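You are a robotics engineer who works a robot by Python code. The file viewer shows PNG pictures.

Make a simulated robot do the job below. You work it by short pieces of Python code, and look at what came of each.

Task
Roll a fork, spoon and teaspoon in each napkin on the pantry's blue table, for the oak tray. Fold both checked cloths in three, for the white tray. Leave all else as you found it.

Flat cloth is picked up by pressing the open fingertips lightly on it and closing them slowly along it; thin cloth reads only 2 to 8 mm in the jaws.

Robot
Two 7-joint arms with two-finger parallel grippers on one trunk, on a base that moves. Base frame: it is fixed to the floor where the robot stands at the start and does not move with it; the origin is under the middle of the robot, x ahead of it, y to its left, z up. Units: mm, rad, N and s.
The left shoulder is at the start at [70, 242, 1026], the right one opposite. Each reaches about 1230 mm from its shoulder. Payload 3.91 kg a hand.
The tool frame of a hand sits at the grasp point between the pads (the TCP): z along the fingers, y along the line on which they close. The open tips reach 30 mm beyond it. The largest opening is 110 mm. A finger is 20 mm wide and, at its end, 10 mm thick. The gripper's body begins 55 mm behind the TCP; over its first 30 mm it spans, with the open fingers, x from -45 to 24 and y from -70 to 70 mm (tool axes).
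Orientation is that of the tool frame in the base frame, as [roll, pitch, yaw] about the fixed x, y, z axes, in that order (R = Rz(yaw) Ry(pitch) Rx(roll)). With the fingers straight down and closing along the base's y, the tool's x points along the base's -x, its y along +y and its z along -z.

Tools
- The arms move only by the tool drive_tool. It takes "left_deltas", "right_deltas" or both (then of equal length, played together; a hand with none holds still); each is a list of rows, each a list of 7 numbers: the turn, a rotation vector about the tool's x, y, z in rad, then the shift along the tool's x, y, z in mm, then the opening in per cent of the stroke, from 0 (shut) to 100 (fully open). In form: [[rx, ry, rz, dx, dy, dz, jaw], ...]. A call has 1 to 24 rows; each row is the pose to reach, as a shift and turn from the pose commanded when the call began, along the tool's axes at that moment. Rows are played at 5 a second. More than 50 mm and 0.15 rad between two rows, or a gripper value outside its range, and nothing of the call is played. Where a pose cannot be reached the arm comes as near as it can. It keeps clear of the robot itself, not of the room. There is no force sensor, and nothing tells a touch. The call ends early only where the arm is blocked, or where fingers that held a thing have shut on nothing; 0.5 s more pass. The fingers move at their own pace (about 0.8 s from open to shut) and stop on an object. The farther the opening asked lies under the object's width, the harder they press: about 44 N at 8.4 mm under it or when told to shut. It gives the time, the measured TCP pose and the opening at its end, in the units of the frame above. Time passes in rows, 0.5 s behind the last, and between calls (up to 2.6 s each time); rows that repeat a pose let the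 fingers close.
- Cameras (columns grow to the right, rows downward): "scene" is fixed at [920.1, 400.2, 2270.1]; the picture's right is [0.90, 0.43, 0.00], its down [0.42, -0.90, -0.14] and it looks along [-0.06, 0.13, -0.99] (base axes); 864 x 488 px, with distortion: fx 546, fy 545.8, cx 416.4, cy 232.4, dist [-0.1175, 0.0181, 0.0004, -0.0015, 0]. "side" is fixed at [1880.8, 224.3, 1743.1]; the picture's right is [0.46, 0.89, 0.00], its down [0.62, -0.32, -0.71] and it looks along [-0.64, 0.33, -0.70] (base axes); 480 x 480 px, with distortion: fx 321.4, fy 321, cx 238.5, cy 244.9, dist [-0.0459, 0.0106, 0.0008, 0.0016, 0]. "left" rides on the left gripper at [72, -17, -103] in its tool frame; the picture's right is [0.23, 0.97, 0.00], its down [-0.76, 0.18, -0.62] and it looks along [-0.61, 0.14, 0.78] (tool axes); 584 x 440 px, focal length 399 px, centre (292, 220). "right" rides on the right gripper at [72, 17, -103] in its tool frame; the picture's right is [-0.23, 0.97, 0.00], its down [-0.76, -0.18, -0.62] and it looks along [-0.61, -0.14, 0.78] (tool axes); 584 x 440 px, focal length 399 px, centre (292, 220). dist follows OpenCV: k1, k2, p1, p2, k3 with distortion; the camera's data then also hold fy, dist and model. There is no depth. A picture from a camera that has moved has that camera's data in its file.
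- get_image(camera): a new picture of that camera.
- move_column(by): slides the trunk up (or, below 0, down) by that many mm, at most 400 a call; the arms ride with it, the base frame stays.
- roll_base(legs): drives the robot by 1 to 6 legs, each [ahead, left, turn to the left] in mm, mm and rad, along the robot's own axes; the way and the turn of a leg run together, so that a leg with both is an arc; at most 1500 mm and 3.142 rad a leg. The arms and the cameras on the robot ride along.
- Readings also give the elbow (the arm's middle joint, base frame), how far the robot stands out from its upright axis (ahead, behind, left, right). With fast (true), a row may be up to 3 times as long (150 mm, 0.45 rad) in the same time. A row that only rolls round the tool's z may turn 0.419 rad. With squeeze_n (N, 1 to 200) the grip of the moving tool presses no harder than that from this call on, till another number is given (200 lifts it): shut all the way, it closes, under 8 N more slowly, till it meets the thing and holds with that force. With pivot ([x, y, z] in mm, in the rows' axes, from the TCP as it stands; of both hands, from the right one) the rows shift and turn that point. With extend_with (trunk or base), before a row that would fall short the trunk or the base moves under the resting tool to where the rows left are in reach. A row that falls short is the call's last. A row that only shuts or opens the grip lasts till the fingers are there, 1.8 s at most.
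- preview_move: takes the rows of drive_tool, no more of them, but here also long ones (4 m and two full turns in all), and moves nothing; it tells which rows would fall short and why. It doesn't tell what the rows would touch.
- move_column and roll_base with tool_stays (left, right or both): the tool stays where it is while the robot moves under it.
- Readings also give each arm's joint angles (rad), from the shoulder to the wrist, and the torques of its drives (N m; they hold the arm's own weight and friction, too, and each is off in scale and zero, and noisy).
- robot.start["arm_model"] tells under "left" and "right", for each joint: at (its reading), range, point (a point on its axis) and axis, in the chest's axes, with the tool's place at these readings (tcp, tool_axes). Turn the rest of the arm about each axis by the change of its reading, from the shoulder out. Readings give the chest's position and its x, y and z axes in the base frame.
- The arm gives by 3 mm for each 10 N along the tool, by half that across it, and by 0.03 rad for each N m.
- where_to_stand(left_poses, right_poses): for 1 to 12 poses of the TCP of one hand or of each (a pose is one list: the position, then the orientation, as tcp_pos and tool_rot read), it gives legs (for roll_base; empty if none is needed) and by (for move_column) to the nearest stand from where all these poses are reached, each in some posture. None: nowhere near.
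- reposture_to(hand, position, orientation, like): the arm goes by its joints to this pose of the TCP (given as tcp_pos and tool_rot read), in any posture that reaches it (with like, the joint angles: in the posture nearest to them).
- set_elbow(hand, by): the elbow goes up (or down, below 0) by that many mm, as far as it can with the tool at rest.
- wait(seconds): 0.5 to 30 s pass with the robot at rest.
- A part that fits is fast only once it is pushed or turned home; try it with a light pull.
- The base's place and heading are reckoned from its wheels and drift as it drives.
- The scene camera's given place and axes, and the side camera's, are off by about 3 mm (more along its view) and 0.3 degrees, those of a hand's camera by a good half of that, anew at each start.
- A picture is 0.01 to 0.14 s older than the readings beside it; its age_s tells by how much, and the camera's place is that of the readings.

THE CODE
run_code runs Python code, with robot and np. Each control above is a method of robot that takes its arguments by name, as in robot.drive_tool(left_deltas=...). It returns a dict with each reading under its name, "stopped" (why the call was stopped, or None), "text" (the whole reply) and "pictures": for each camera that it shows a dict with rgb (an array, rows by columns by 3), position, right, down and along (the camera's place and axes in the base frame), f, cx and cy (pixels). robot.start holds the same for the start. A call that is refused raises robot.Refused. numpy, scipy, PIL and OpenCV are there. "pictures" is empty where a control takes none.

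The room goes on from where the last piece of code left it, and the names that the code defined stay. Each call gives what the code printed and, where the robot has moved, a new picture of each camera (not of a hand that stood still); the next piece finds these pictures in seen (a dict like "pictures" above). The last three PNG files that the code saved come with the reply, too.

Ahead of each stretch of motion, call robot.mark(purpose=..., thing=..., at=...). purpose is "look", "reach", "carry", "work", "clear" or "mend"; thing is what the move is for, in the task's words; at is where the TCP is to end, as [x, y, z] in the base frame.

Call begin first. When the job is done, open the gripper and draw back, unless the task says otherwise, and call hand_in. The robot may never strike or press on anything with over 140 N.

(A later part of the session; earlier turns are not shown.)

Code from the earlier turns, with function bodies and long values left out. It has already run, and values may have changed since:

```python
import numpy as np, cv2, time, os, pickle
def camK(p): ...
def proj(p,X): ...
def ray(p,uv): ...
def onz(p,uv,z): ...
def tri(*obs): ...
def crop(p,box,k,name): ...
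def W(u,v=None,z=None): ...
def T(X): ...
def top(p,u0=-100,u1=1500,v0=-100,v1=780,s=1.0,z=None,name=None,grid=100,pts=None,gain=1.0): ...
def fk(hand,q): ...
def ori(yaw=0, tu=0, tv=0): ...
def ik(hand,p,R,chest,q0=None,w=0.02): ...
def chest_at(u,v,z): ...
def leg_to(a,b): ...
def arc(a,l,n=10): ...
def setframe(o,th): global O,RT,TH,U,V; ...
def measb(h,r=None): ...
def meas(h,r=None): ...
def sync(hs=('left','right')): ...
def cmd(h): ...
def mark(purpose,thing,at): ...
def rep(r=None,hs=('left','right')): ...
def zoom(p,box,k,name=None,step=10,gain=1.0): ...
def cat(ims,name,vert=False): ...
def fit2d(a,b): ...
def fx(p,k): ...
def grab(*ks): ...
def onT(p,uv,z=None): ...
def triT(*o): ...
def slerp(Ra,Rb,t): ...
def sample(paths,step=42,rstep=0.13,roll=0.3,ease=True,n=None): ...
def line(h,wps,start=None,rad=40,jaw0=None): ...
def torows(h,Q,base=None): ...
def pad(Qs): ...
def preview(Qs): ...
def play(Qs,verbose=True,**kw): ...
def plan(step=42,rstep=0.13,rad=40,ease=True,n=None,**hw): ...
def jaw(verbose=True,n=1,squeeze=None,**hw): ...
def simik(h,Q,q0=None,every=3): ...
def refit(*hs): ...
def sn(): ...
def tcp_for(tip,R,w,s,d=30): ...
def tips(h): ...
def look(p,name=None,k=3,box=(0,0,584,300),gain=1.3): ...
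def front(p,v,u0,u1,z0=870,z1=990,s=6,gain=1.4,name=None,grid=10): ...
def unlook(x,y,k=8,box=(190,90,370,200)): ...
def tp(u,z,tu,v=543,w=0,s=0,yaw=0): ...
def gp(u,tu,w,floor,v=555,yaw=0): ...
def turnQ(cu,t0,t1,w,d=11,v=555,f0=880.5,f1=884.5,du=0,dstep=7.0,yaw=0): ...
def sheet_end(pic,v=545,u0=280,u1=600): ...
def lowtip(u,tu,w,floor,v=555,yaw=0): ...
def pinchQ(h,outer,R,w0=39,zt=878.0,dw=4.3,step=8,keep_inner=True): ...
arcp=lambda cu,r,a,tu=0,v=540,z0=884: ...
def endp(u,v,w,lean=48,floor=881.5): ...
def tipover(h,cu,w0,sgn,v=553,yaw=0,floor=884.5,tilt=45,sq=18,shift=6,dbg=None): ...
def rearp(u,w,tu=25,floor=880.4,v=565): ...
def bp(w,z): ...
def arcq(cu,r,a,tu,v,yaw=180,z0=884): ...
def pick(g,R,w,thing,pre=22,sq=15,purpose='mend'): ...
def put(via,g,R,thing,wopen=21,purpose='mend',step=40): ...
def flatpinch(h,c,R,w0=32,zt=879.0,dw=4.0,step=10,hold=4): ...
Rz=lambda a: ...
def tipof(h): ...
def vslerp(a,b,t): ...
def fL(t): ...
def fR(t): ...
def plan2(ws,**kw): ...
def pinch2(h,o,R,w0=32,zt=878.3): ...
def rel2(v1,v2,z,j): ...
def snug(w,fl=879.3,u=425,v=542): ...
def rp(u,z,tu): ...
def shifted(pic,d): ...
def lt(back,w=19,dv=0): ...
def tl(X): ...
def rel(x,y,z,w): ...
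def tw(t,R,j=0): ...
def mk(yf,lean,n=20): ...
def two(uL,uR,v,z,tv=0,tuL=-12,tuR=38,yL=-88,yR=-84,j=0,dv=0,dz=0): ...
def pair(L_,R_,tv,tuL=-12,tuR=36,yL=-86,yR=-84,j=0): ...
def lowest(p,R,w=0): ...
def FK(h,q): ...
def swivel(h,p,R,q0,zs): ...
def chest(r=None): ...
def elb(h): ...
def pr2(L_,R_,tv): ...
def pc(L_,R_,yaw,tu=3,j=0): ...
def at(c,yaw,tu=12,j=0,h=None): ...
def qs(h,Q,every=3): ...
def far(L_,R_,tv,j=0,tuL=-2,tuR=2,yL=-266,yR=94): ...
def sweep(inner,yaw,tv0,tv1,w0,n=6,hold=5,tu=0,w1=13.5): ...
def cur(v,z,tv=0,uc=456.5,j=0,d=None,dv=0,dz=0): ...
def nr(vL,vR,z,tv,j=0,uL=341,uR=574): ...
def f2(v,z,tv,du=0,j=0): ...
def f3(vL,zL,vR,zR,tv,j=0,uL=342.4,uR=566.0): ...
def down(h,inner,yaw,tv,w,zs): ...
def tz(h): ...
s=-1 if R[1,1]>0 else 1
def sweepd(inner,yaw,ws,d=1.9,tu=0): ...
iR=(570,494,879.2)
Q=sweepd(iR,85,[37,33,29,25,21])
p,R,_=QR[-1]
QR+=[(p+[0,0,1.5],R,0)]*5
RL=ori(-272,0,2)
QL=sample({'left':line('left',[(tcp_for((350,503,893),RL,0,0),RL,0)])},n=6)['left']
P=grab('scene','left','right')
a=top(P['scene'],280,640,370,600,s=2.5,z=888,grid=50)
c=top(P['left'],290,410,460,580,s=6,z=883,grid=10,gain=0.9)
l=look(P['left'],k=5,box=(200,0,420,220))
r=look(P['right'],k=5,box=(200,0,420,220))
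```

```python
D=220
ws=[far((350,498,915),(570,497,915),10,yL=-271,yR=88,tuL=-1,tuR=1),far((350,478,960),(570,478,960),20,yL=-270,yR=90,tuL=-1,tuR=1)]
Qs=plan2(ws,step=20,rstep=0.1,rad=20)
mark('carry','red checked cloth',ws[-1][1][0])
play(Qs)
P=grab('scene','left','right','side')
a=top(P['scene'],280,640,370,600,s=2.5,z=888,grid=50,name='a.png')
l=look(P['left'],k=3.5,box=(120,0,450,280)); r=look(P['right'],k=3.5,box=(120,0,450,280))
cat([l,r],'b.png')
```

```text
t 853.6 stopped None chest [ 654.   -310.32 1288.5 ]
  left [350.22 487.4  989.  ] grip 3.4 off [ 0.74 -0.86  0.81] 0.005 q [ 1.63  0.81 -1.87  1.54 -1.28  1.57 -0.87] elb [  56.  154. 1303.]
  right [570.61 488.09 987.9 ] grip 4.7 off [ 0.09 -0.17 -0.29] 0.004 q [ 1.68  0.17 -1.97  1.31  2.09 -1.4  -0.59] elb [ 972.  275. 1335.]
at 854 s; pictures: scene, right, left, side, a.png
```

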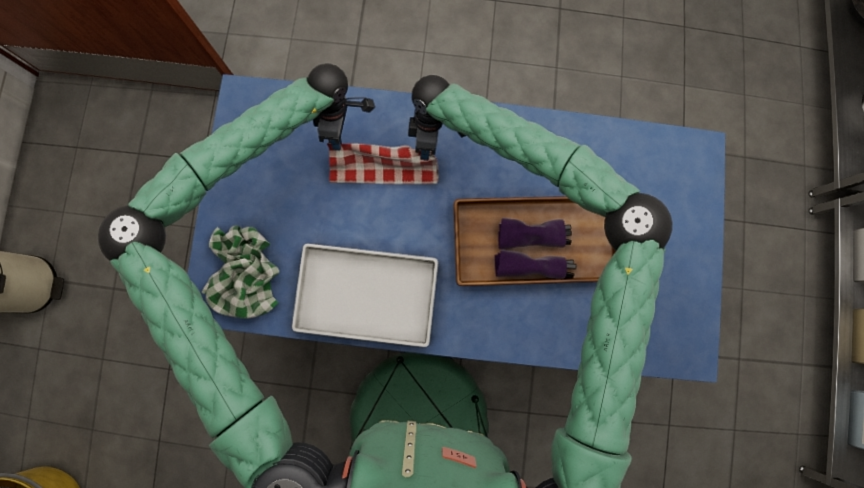

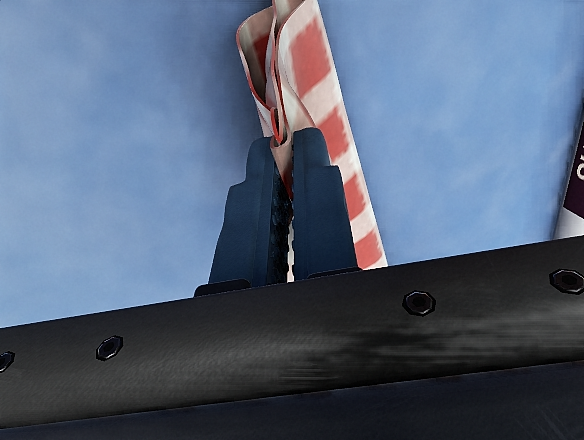

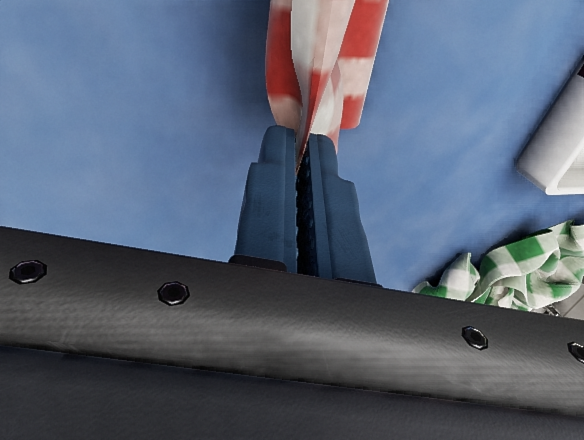

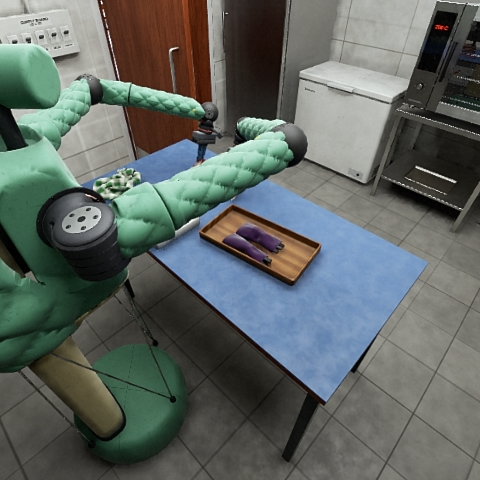

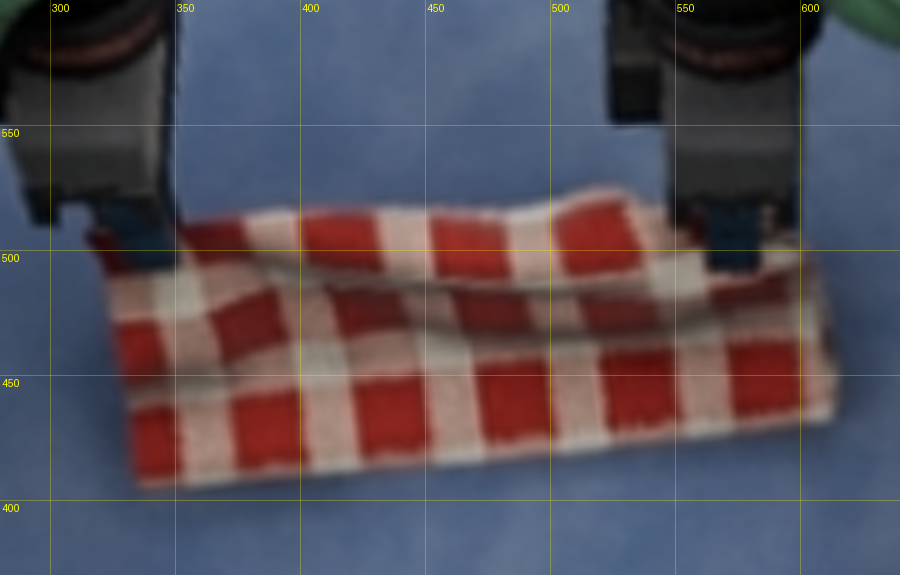

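View /workdir/runs/start0/b.png

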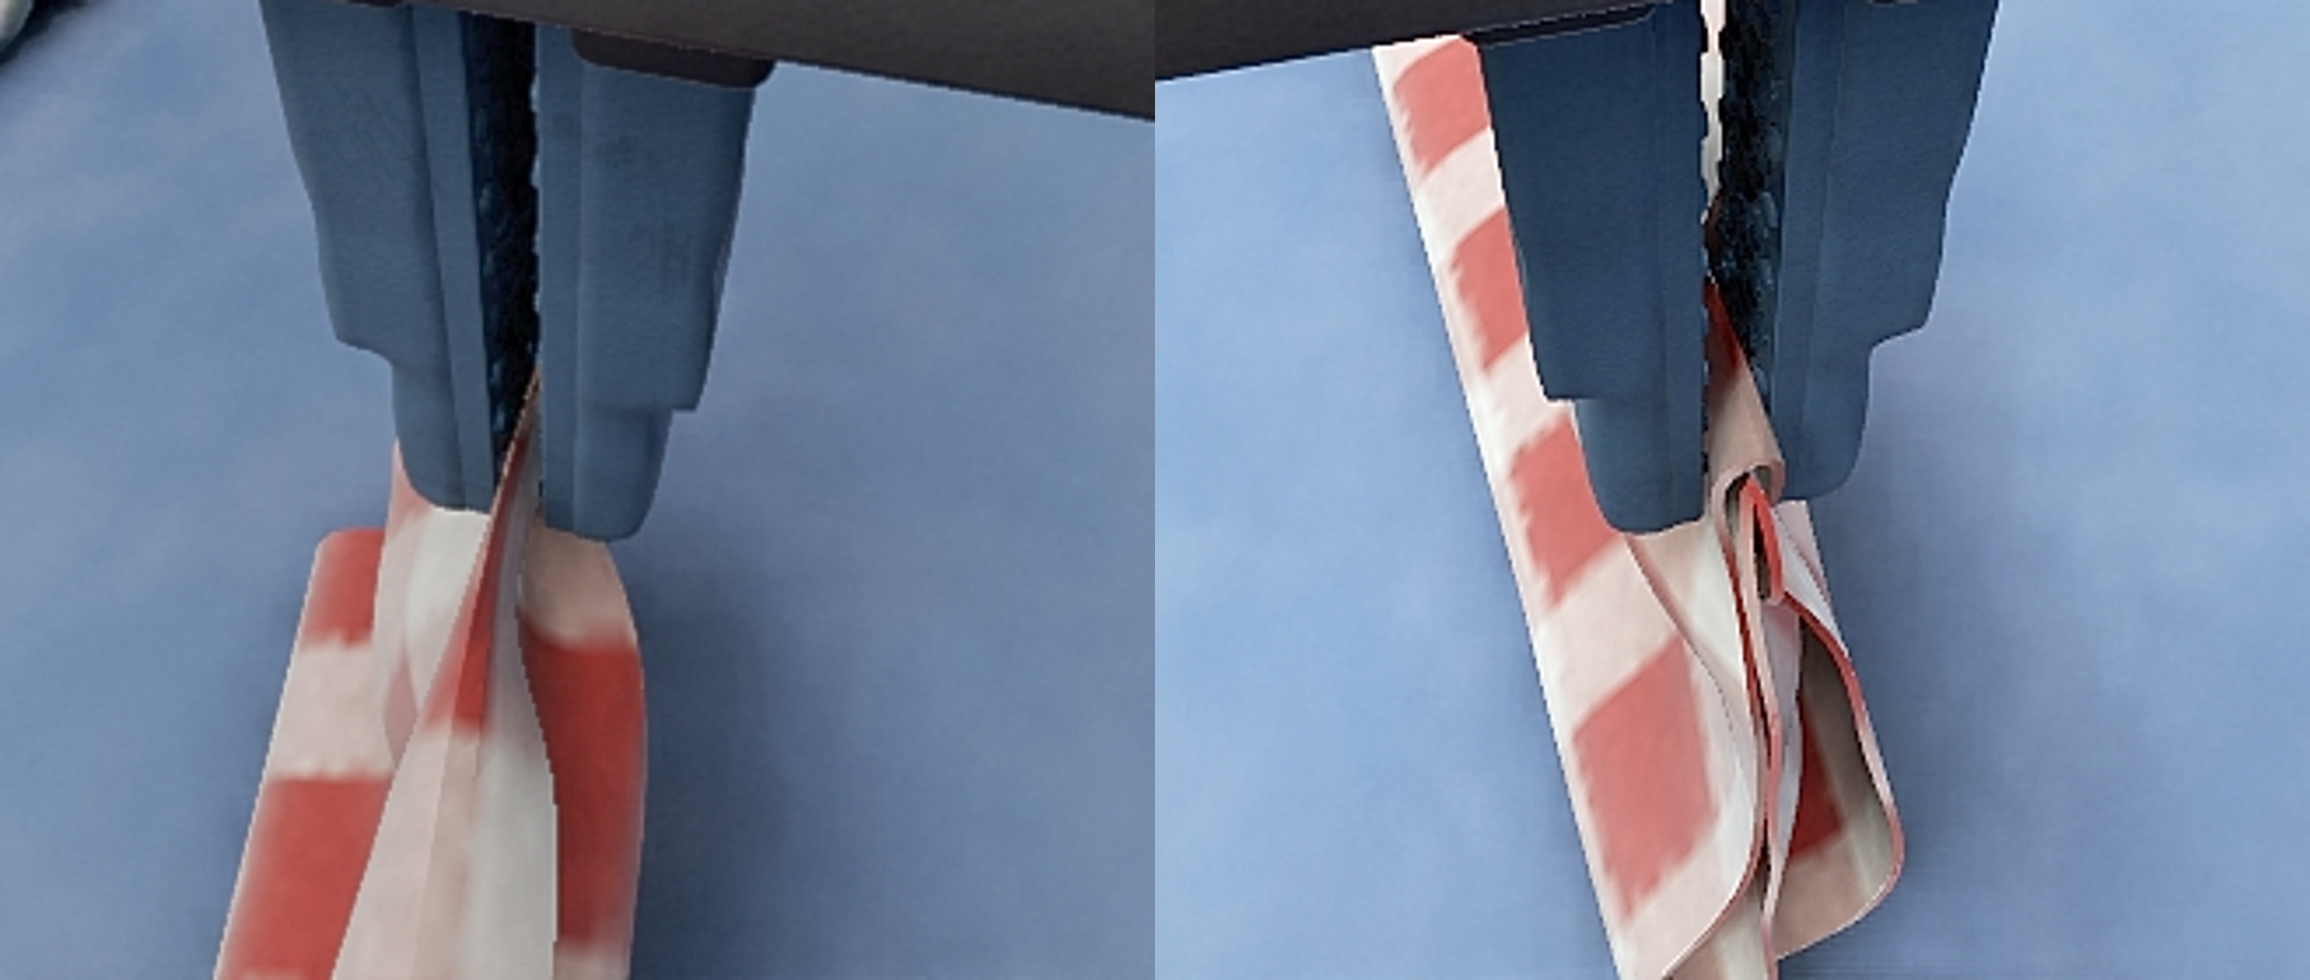

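```python
def cy(v,z,tv,uc=455,j=0,dv=0,dz=0,d=220): return far((uc-d/2,v,z),(uc+d/2,v+dv,z+dz),tv,j=j,yL=-270,yR=90,tuL=-1,tuR=1)
ws=[cy(440,1050,25,459),cy(250,1066,30,457),cy(90,1052,34),cy(72,1018,35)]
Qs=plan2(ws,step=32,rstep=0.1,rad=40)
print(len(Qs['left'])); preview(Qs); qs('left',Qs['left'],5); qs('right',Qs['right'],5)
mark('carry','red checked cloth',(565,165,925))
play(Qs)
P=grab('scene','left','right','side')
a=top(P['scene'],280,660,-20,260,s=2.5,z=900,grid=50,name='a.png')
l=look(P['left'],k=3.5,box=(120,0,450,280)); r=look(P['right'],k=3.5,box=(120,0,450,280))
cat([l,r],'b.png')
```

```text
16
every row is in reach
left 0 [350. 472. 975.] [ 1.64  0.82 -1.87  1.53 -1.26  1.58 -0.88] 0.0 0.0 [  56.  161. 1303.]
left 5 [ 348.  355. 1057.] [ 1.79  0.95 -1.92  1.81 -1.13  1.68 -0.74] 0.0 0.0 [   3.  102. 1349.]
left 10 [ 346.  196. 1061.] [ 1.84  1.14 -1.96  2.15 -1.09  1.67 -0.57] 0.0 0.0 [ -54.   20. 1343.]
left 15 [ 345.   72. 1018.] [ 1.75  1.27 -1.99  2.38 -1.16  1.62 -0.47] 0.0 0.0 [ -85.  -40. 1308.]
right 0 [570. 472. 975.] [ 1.67  0.17 -1.95  1.3   2.1  -1.43 -0.59] 0.0 0.0 [ 971.  283. 1328.]
right 5 [ 568.  355. 1057.] [ 1.73  0.27 -1.84  1.59  2.18 -1.49 -0.38] 0.0 0.0 [1025.  270. 1360.]
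right 10 [ 566.  196. 1061.] [ 1.71  0.34 -1.79  1.93  2.18 -1.39 -0.13] 0.0 0.0 [1058.  263. 1349.]
right 15 [ 565.   72. 1018.] [ 1.61  0.33 -1.8   2.13  2.11 -1.27  0.06] 0.0 0.0 [1054.  267. 1299.]
t 857.4 stopped None chest [ 653.29 -314.21 1289.6 ]
  left [ 343.69   88.55 1043.1 ] grip 3.4 off [-0.79 -0.66  0.53] 0.003 q [ 1.71  1.27 -1.94  2.39 -1.17  1.63 -0.46] elb [ -86.  -49. 1304.]
  right [ 565.04   88.67 1042.2 ] grip 4.7 off [-0.49 -0.53 -0.37] 0.003 q [ 1.77  0.29 -1.94  2.15  2.22 -1.12 -0.03] elb [1035.  257. 1382.]
at 858 s; pictures: scene, right, left, side, a.png
```

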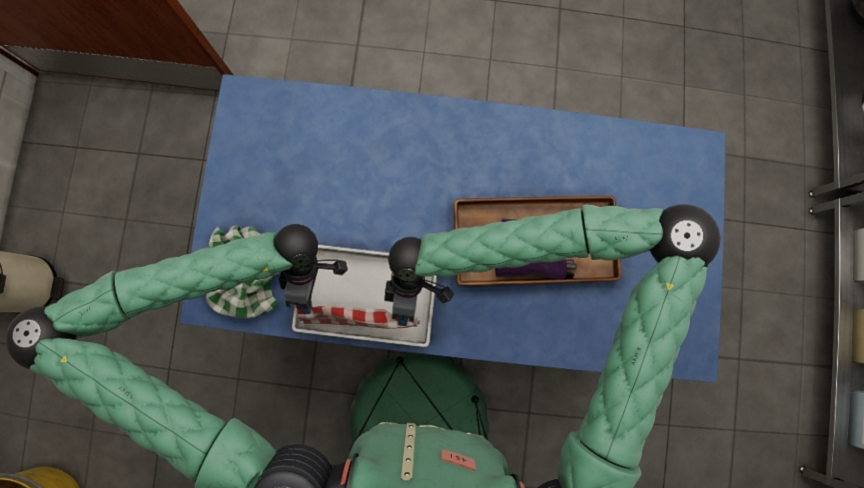

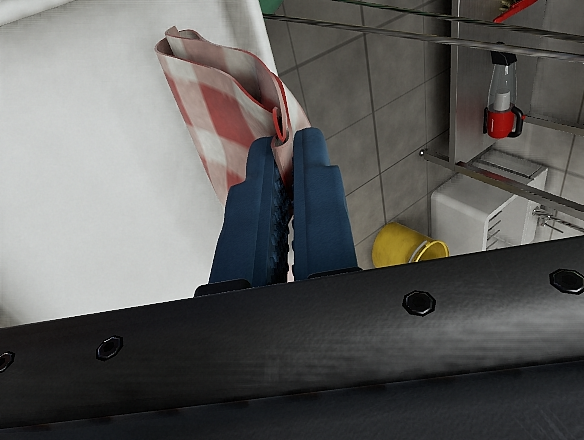

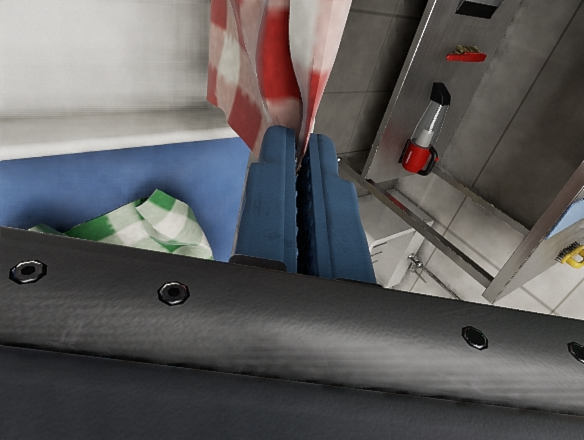

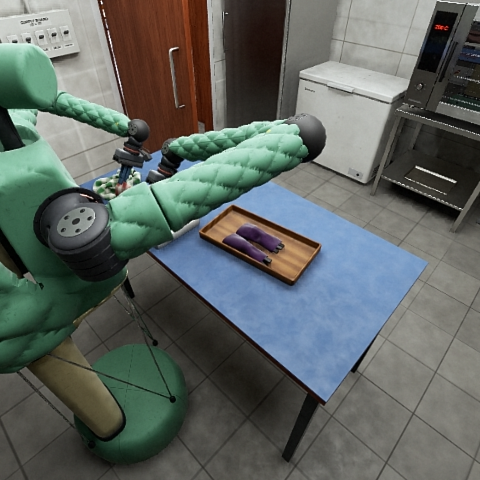

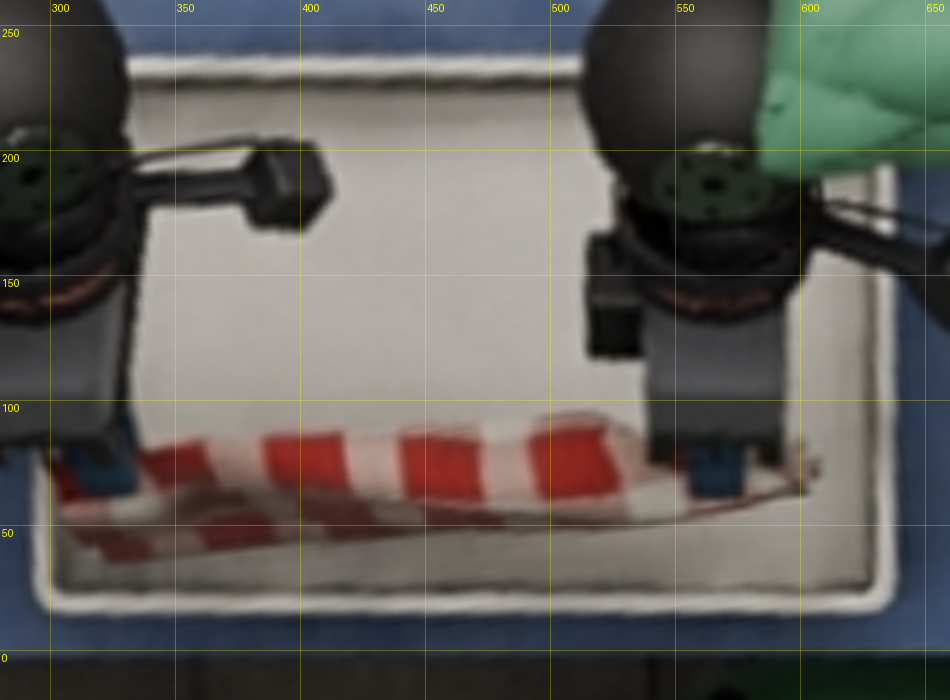

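View /workdir/runs/start0/b.png

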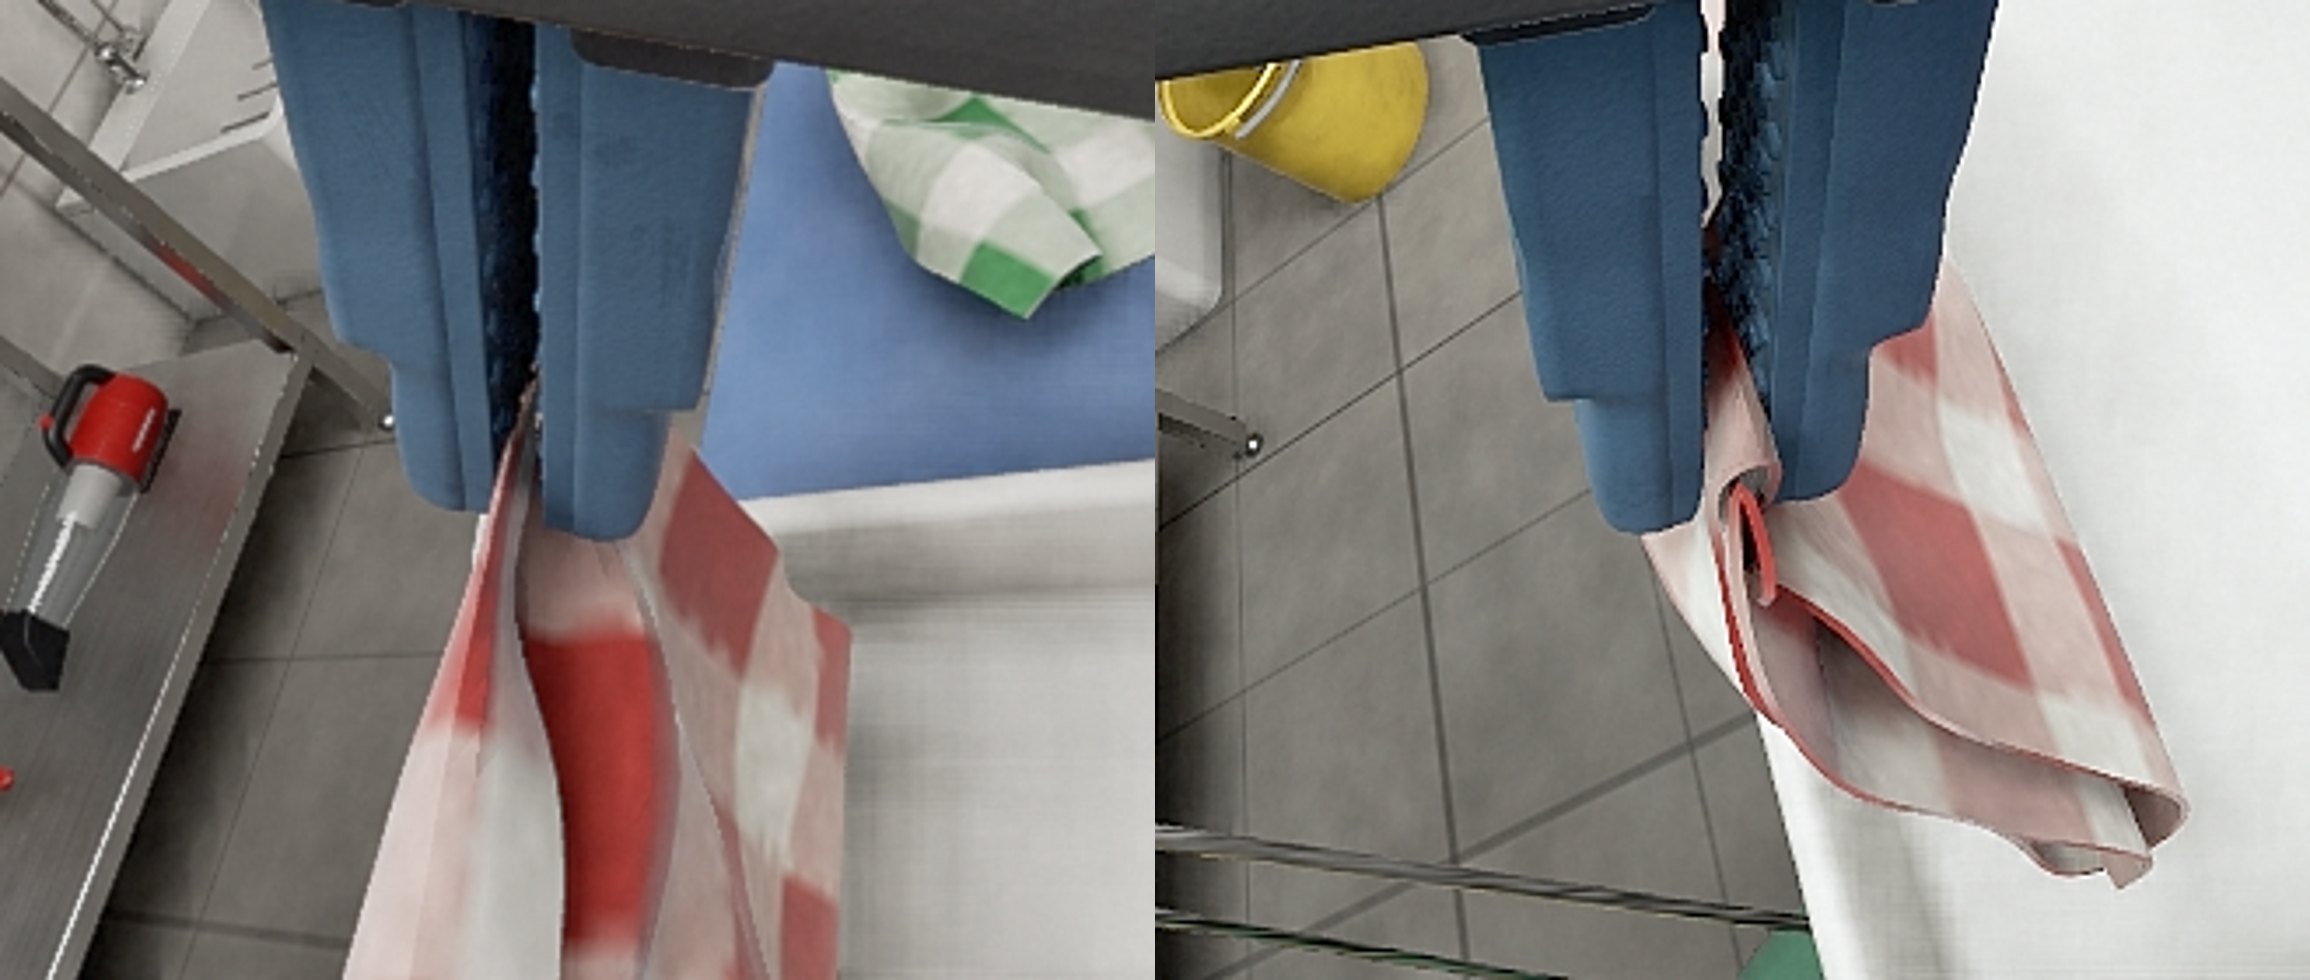

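```python
ws=[cy(80,992,35,456,dv=-6),cy(112,952,33,457,dv=-8),cy(146,915,27,458,dv=-10),cy(160,897,18,458,dv=-9)]
Qs=plan2(ws,step=20,rstep=0.1,rad=25)
play(Qs)
P=grab('scene','left','right')
a=top(P['scene'],280,660,-20,260,s=2.5,z=892,grid=50,name='a.png')
l=look(P['left'],k=2.5,box=(120,0,584,280),gain=1.0); r=look(P['right'],k=2.5,box=(120,0,584,280),gain=1.0)
cat([l,r],'b.png')
```

```text
t 860.1 stopped None chest [ 653.21 -314.72 1288.4 ]
  left [347.21 168.26 926.9 ] grip 3.4 off [-0.26 -1.01  1.37] 0.004 q [ 1.58  1.19 -1.99  2.28 -1.55  1.39 -0.49] elb [ -68.   -9. 1275.]
  right [569.03 160.2  925.6 ] grip 4.7 off [ 0.51 -0.07  0.07] 0.004 q [ 1.76  0.22 -2.13  2.06  1.85 -0.97  0.03] elb [1001.  267. 1371.]
at 860 s; pictures: scene, right, left, side, a.png
```

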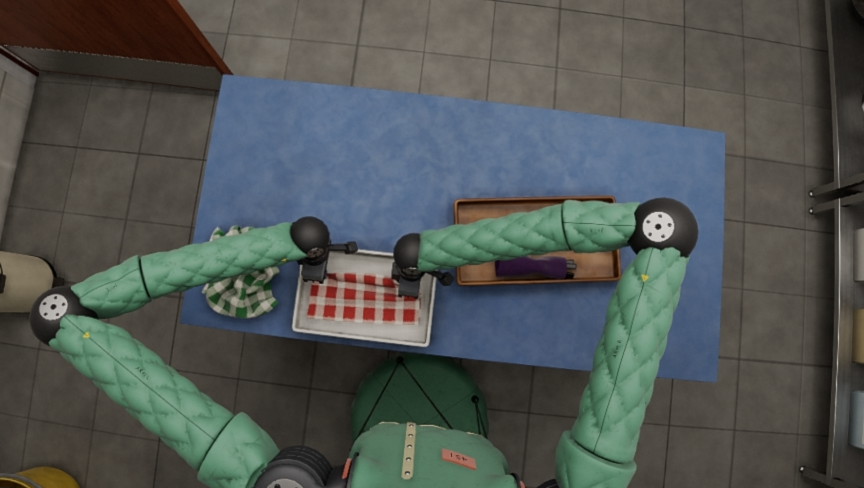

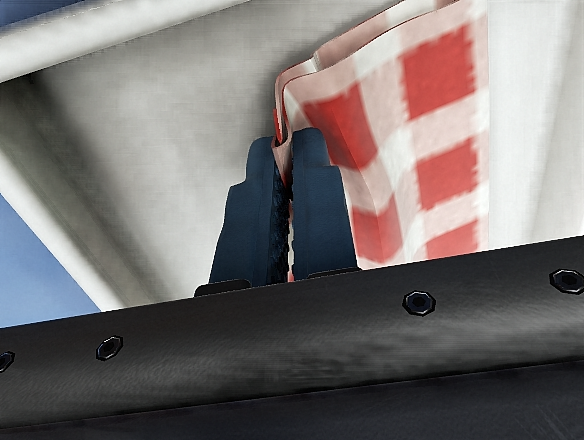

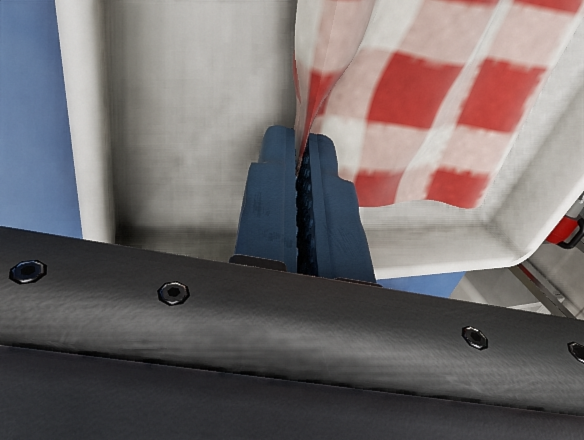

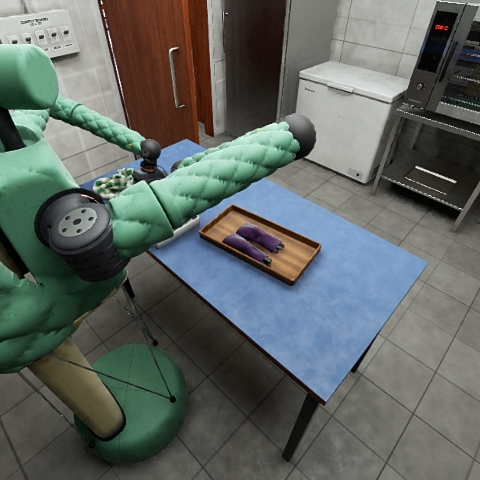

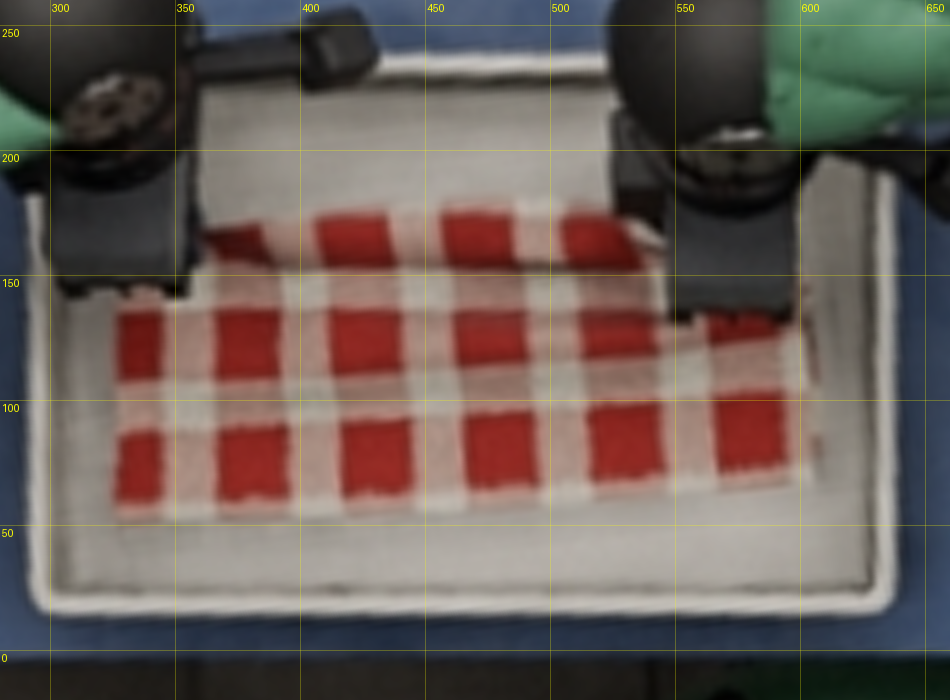

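View /workdir/runs/start0/b.png

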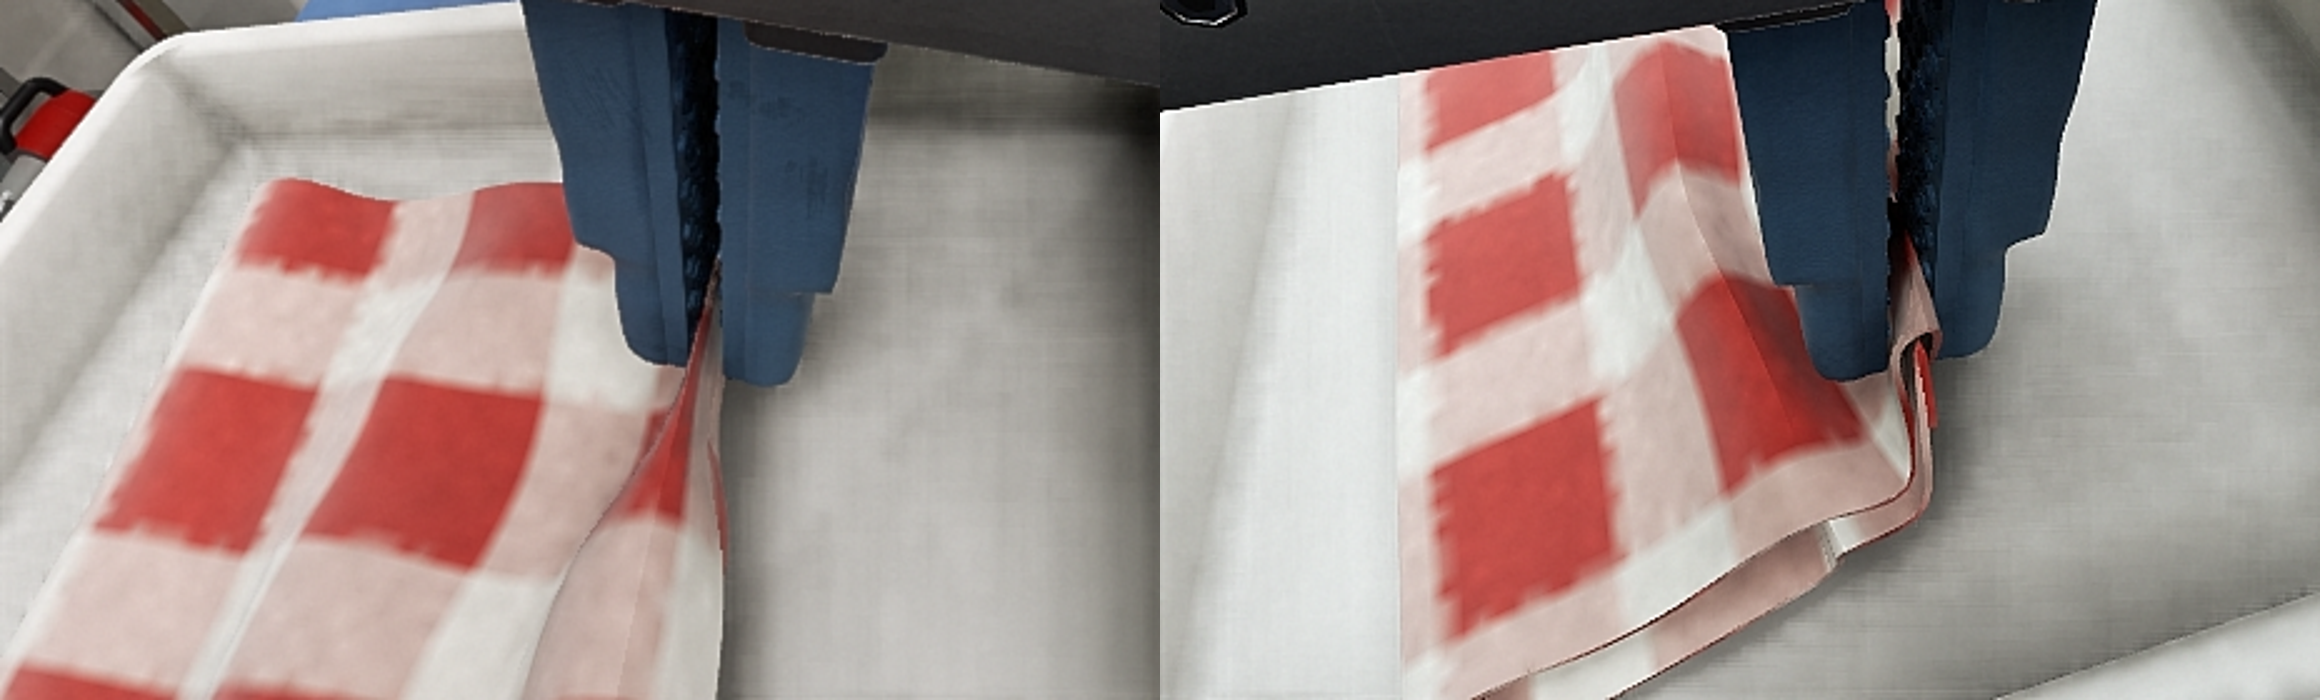

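```python
ws=[cy(166,894,20,458,dv=4)]
Qs=plan2(ws,step=7,rstep=0.1,rad=25)
play(Qs)
P=grab('scene','left','right')
a=top(P['scene'],280,660,-20,260,s=2.5,z=892,grid=50,name='a.png')
l=look(P['left'],k=2.5,box=(120,0,584,280),gain=1.0); r=look(P['right'],k=2.5,box=(120,0,584,280),gain=1.0)
cat([l,r],'b.png')
```

```text
t 862.3 stopped None chest [ 653.23 -314.08 1288.2 ]
  left [347.32 175.69 921.9 ] grip 3.4 off [-0.15 -0.57 -0.29] 0.004 q [ 1.57  1.17 -1.98  2.24 -1.52  1.4  -0.51] elb [ -64.    0. 1273.]
  right [568.5  179.93 922.8 ] grip 4.7 off [-0.02 -0.33  0.61] 0.006 q [ 1.74  0.24 -2.11  2.01  1.9  -1.02 -0.04] elb [1007.  266. 1357.]
at 862 s; pictures: scene, right, left, side, a.png
```

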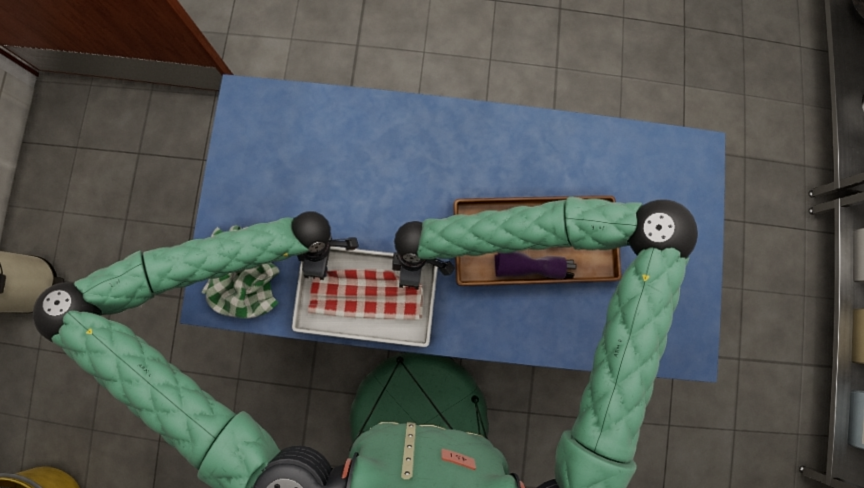

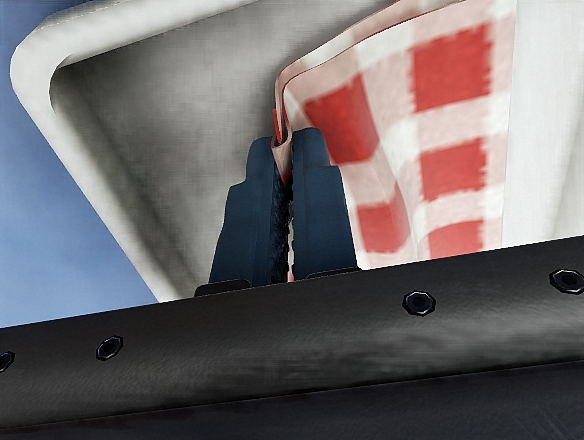

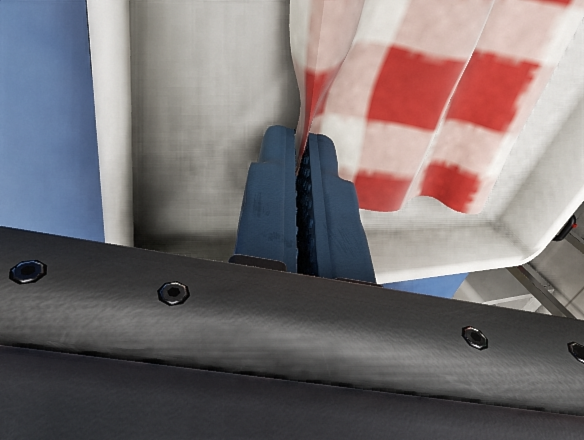

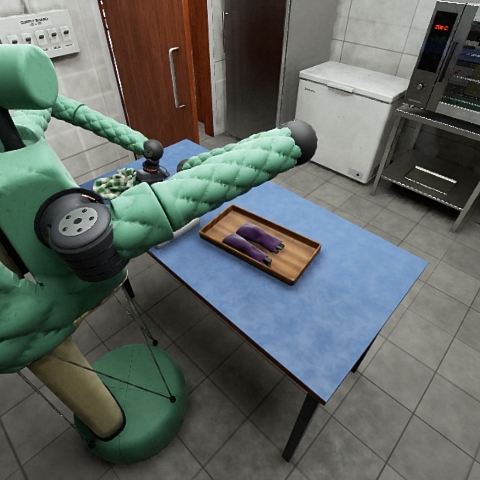

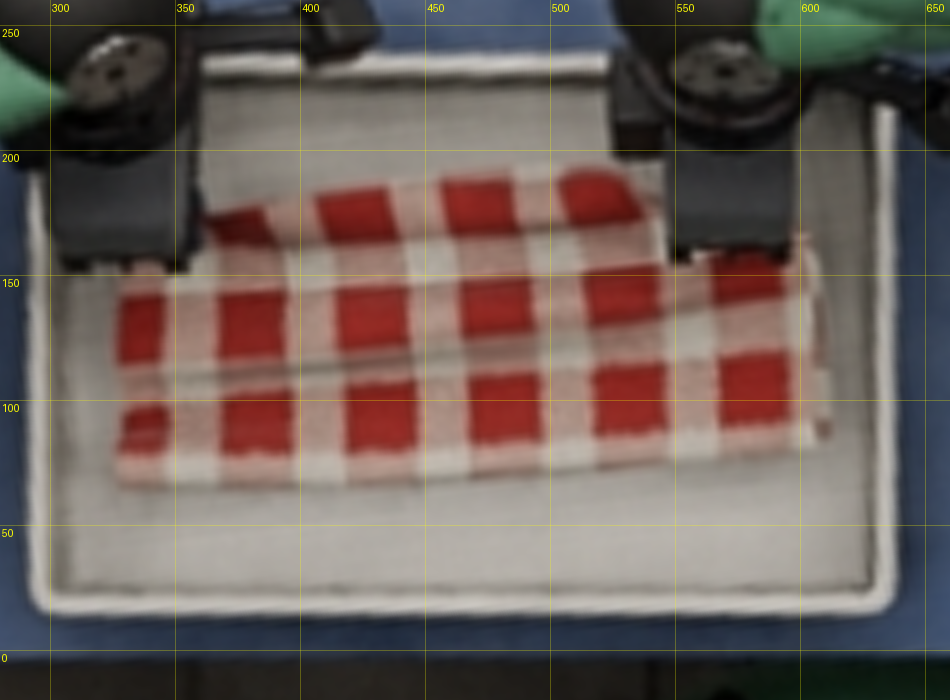

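View /workdir/runs/start0/b.png

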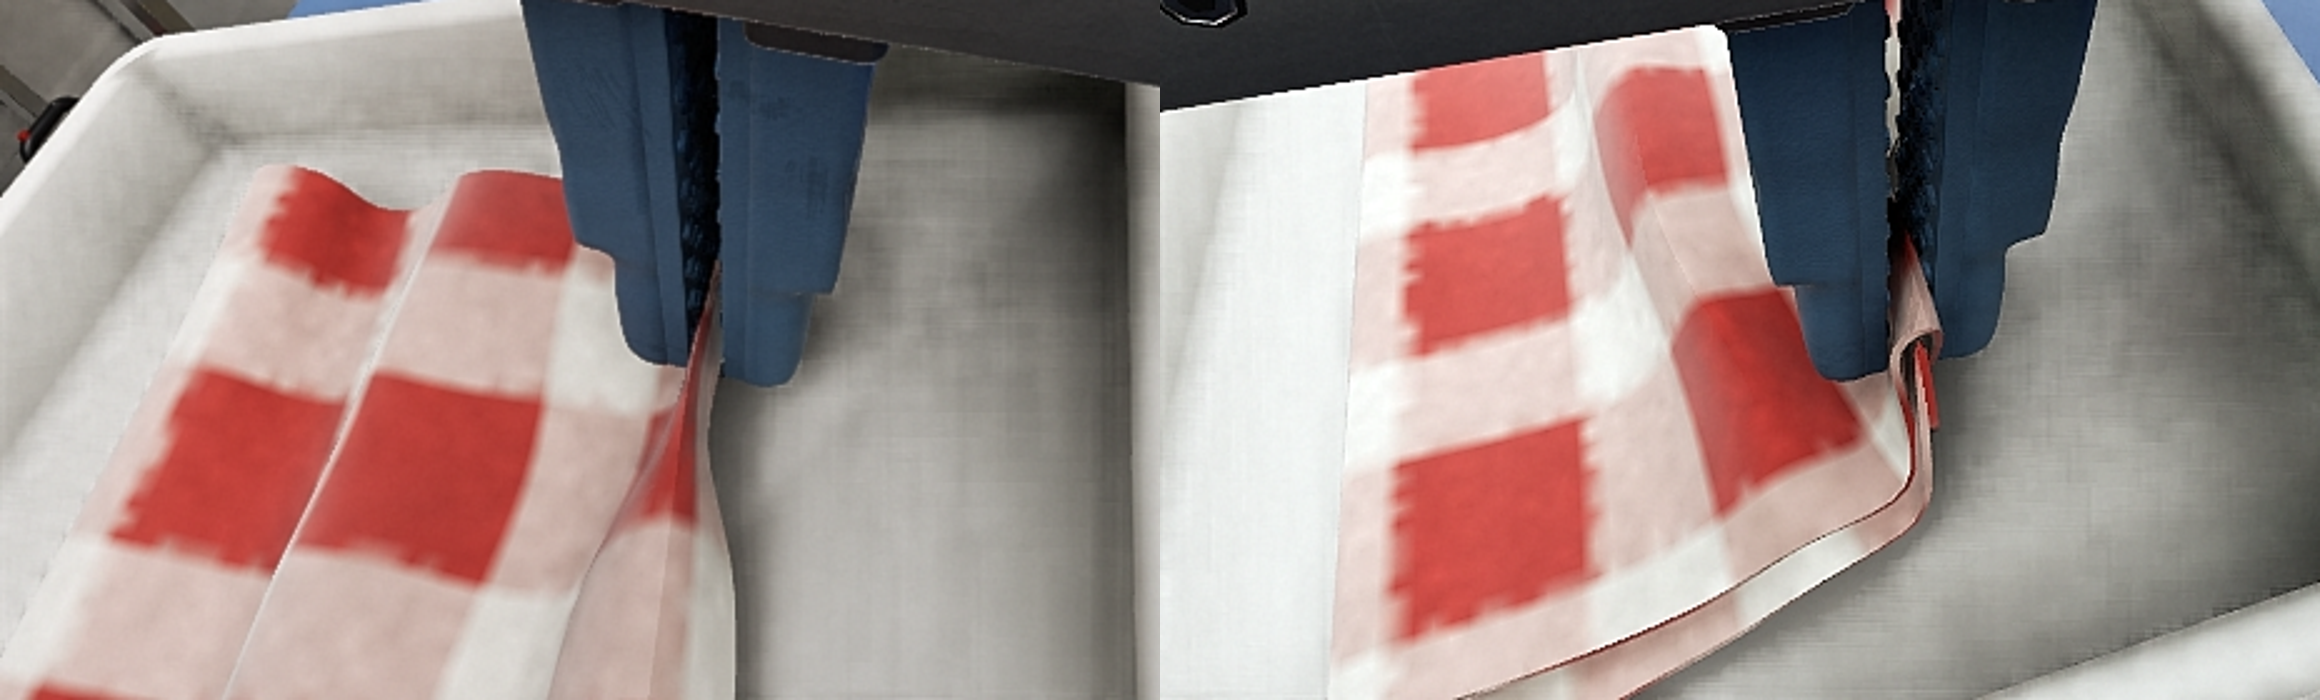

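```python
def rel(inner,yaw):
    Q=[]
    R=ori(yaw,0,12); Q.append((tcp_for((inner[0],inner[1]+2,inner[2]+3.5),R,0,0),R,0))
    R=ori(yaw,0,7); Q.append((tcp_for((inner[0],inner[1]+2,inner[2]+1),R,0,0),R,0))
    for w,tv in ((13,6),(19,4),(26,3),(33,2),(33,2)):
        R=ori(yaw,0,tv); s=-1 if R[1,1]>0 else 1
        Q.append((tcp_for(inner,R,w,s),R,w))
    return Q
QL=rel((348,159,888.5),-270); QR=rel((568,161,889),90)
mark('clear','red checked cloth',(568,180,960))
play({'left':QL,'right':QR})
P=grab('scene','left','right')
l=look(P['left'],k=2.5,box=(120,0,584,280),gain=1.0); r=look(P['right'],k=2.5,box=(120,0,584,280),gain=1.0)
cat([l,r],'b.png')
a=top(P['scene'],280,660,-20,260,s=2.5,z=892,grid=50,name='a.png')
```

```text
t 864.0 stopped None chest [ 652.81 -315.21 1289.3 ]
  left [347.93 175.89 918.5 ] grip 32.8 off [-0.07 -0.65  0.59] 0.006 q [ 1.56  1.23 -2.    2.37 -1.87  1.28 -0.37] elb [ -78.  -28. 1273.]
  right [567.5  177.53 919.4 ] grip 33.0 off [-0.5  -1.01  0.99] 0.004 q [ 1.85  0.14 -2.21  2.12  1.54 -0.92  0.3 ] elb [ 961.  263. 1416.]
at 864 s; pictures: scene, right, left, side, a.png
```

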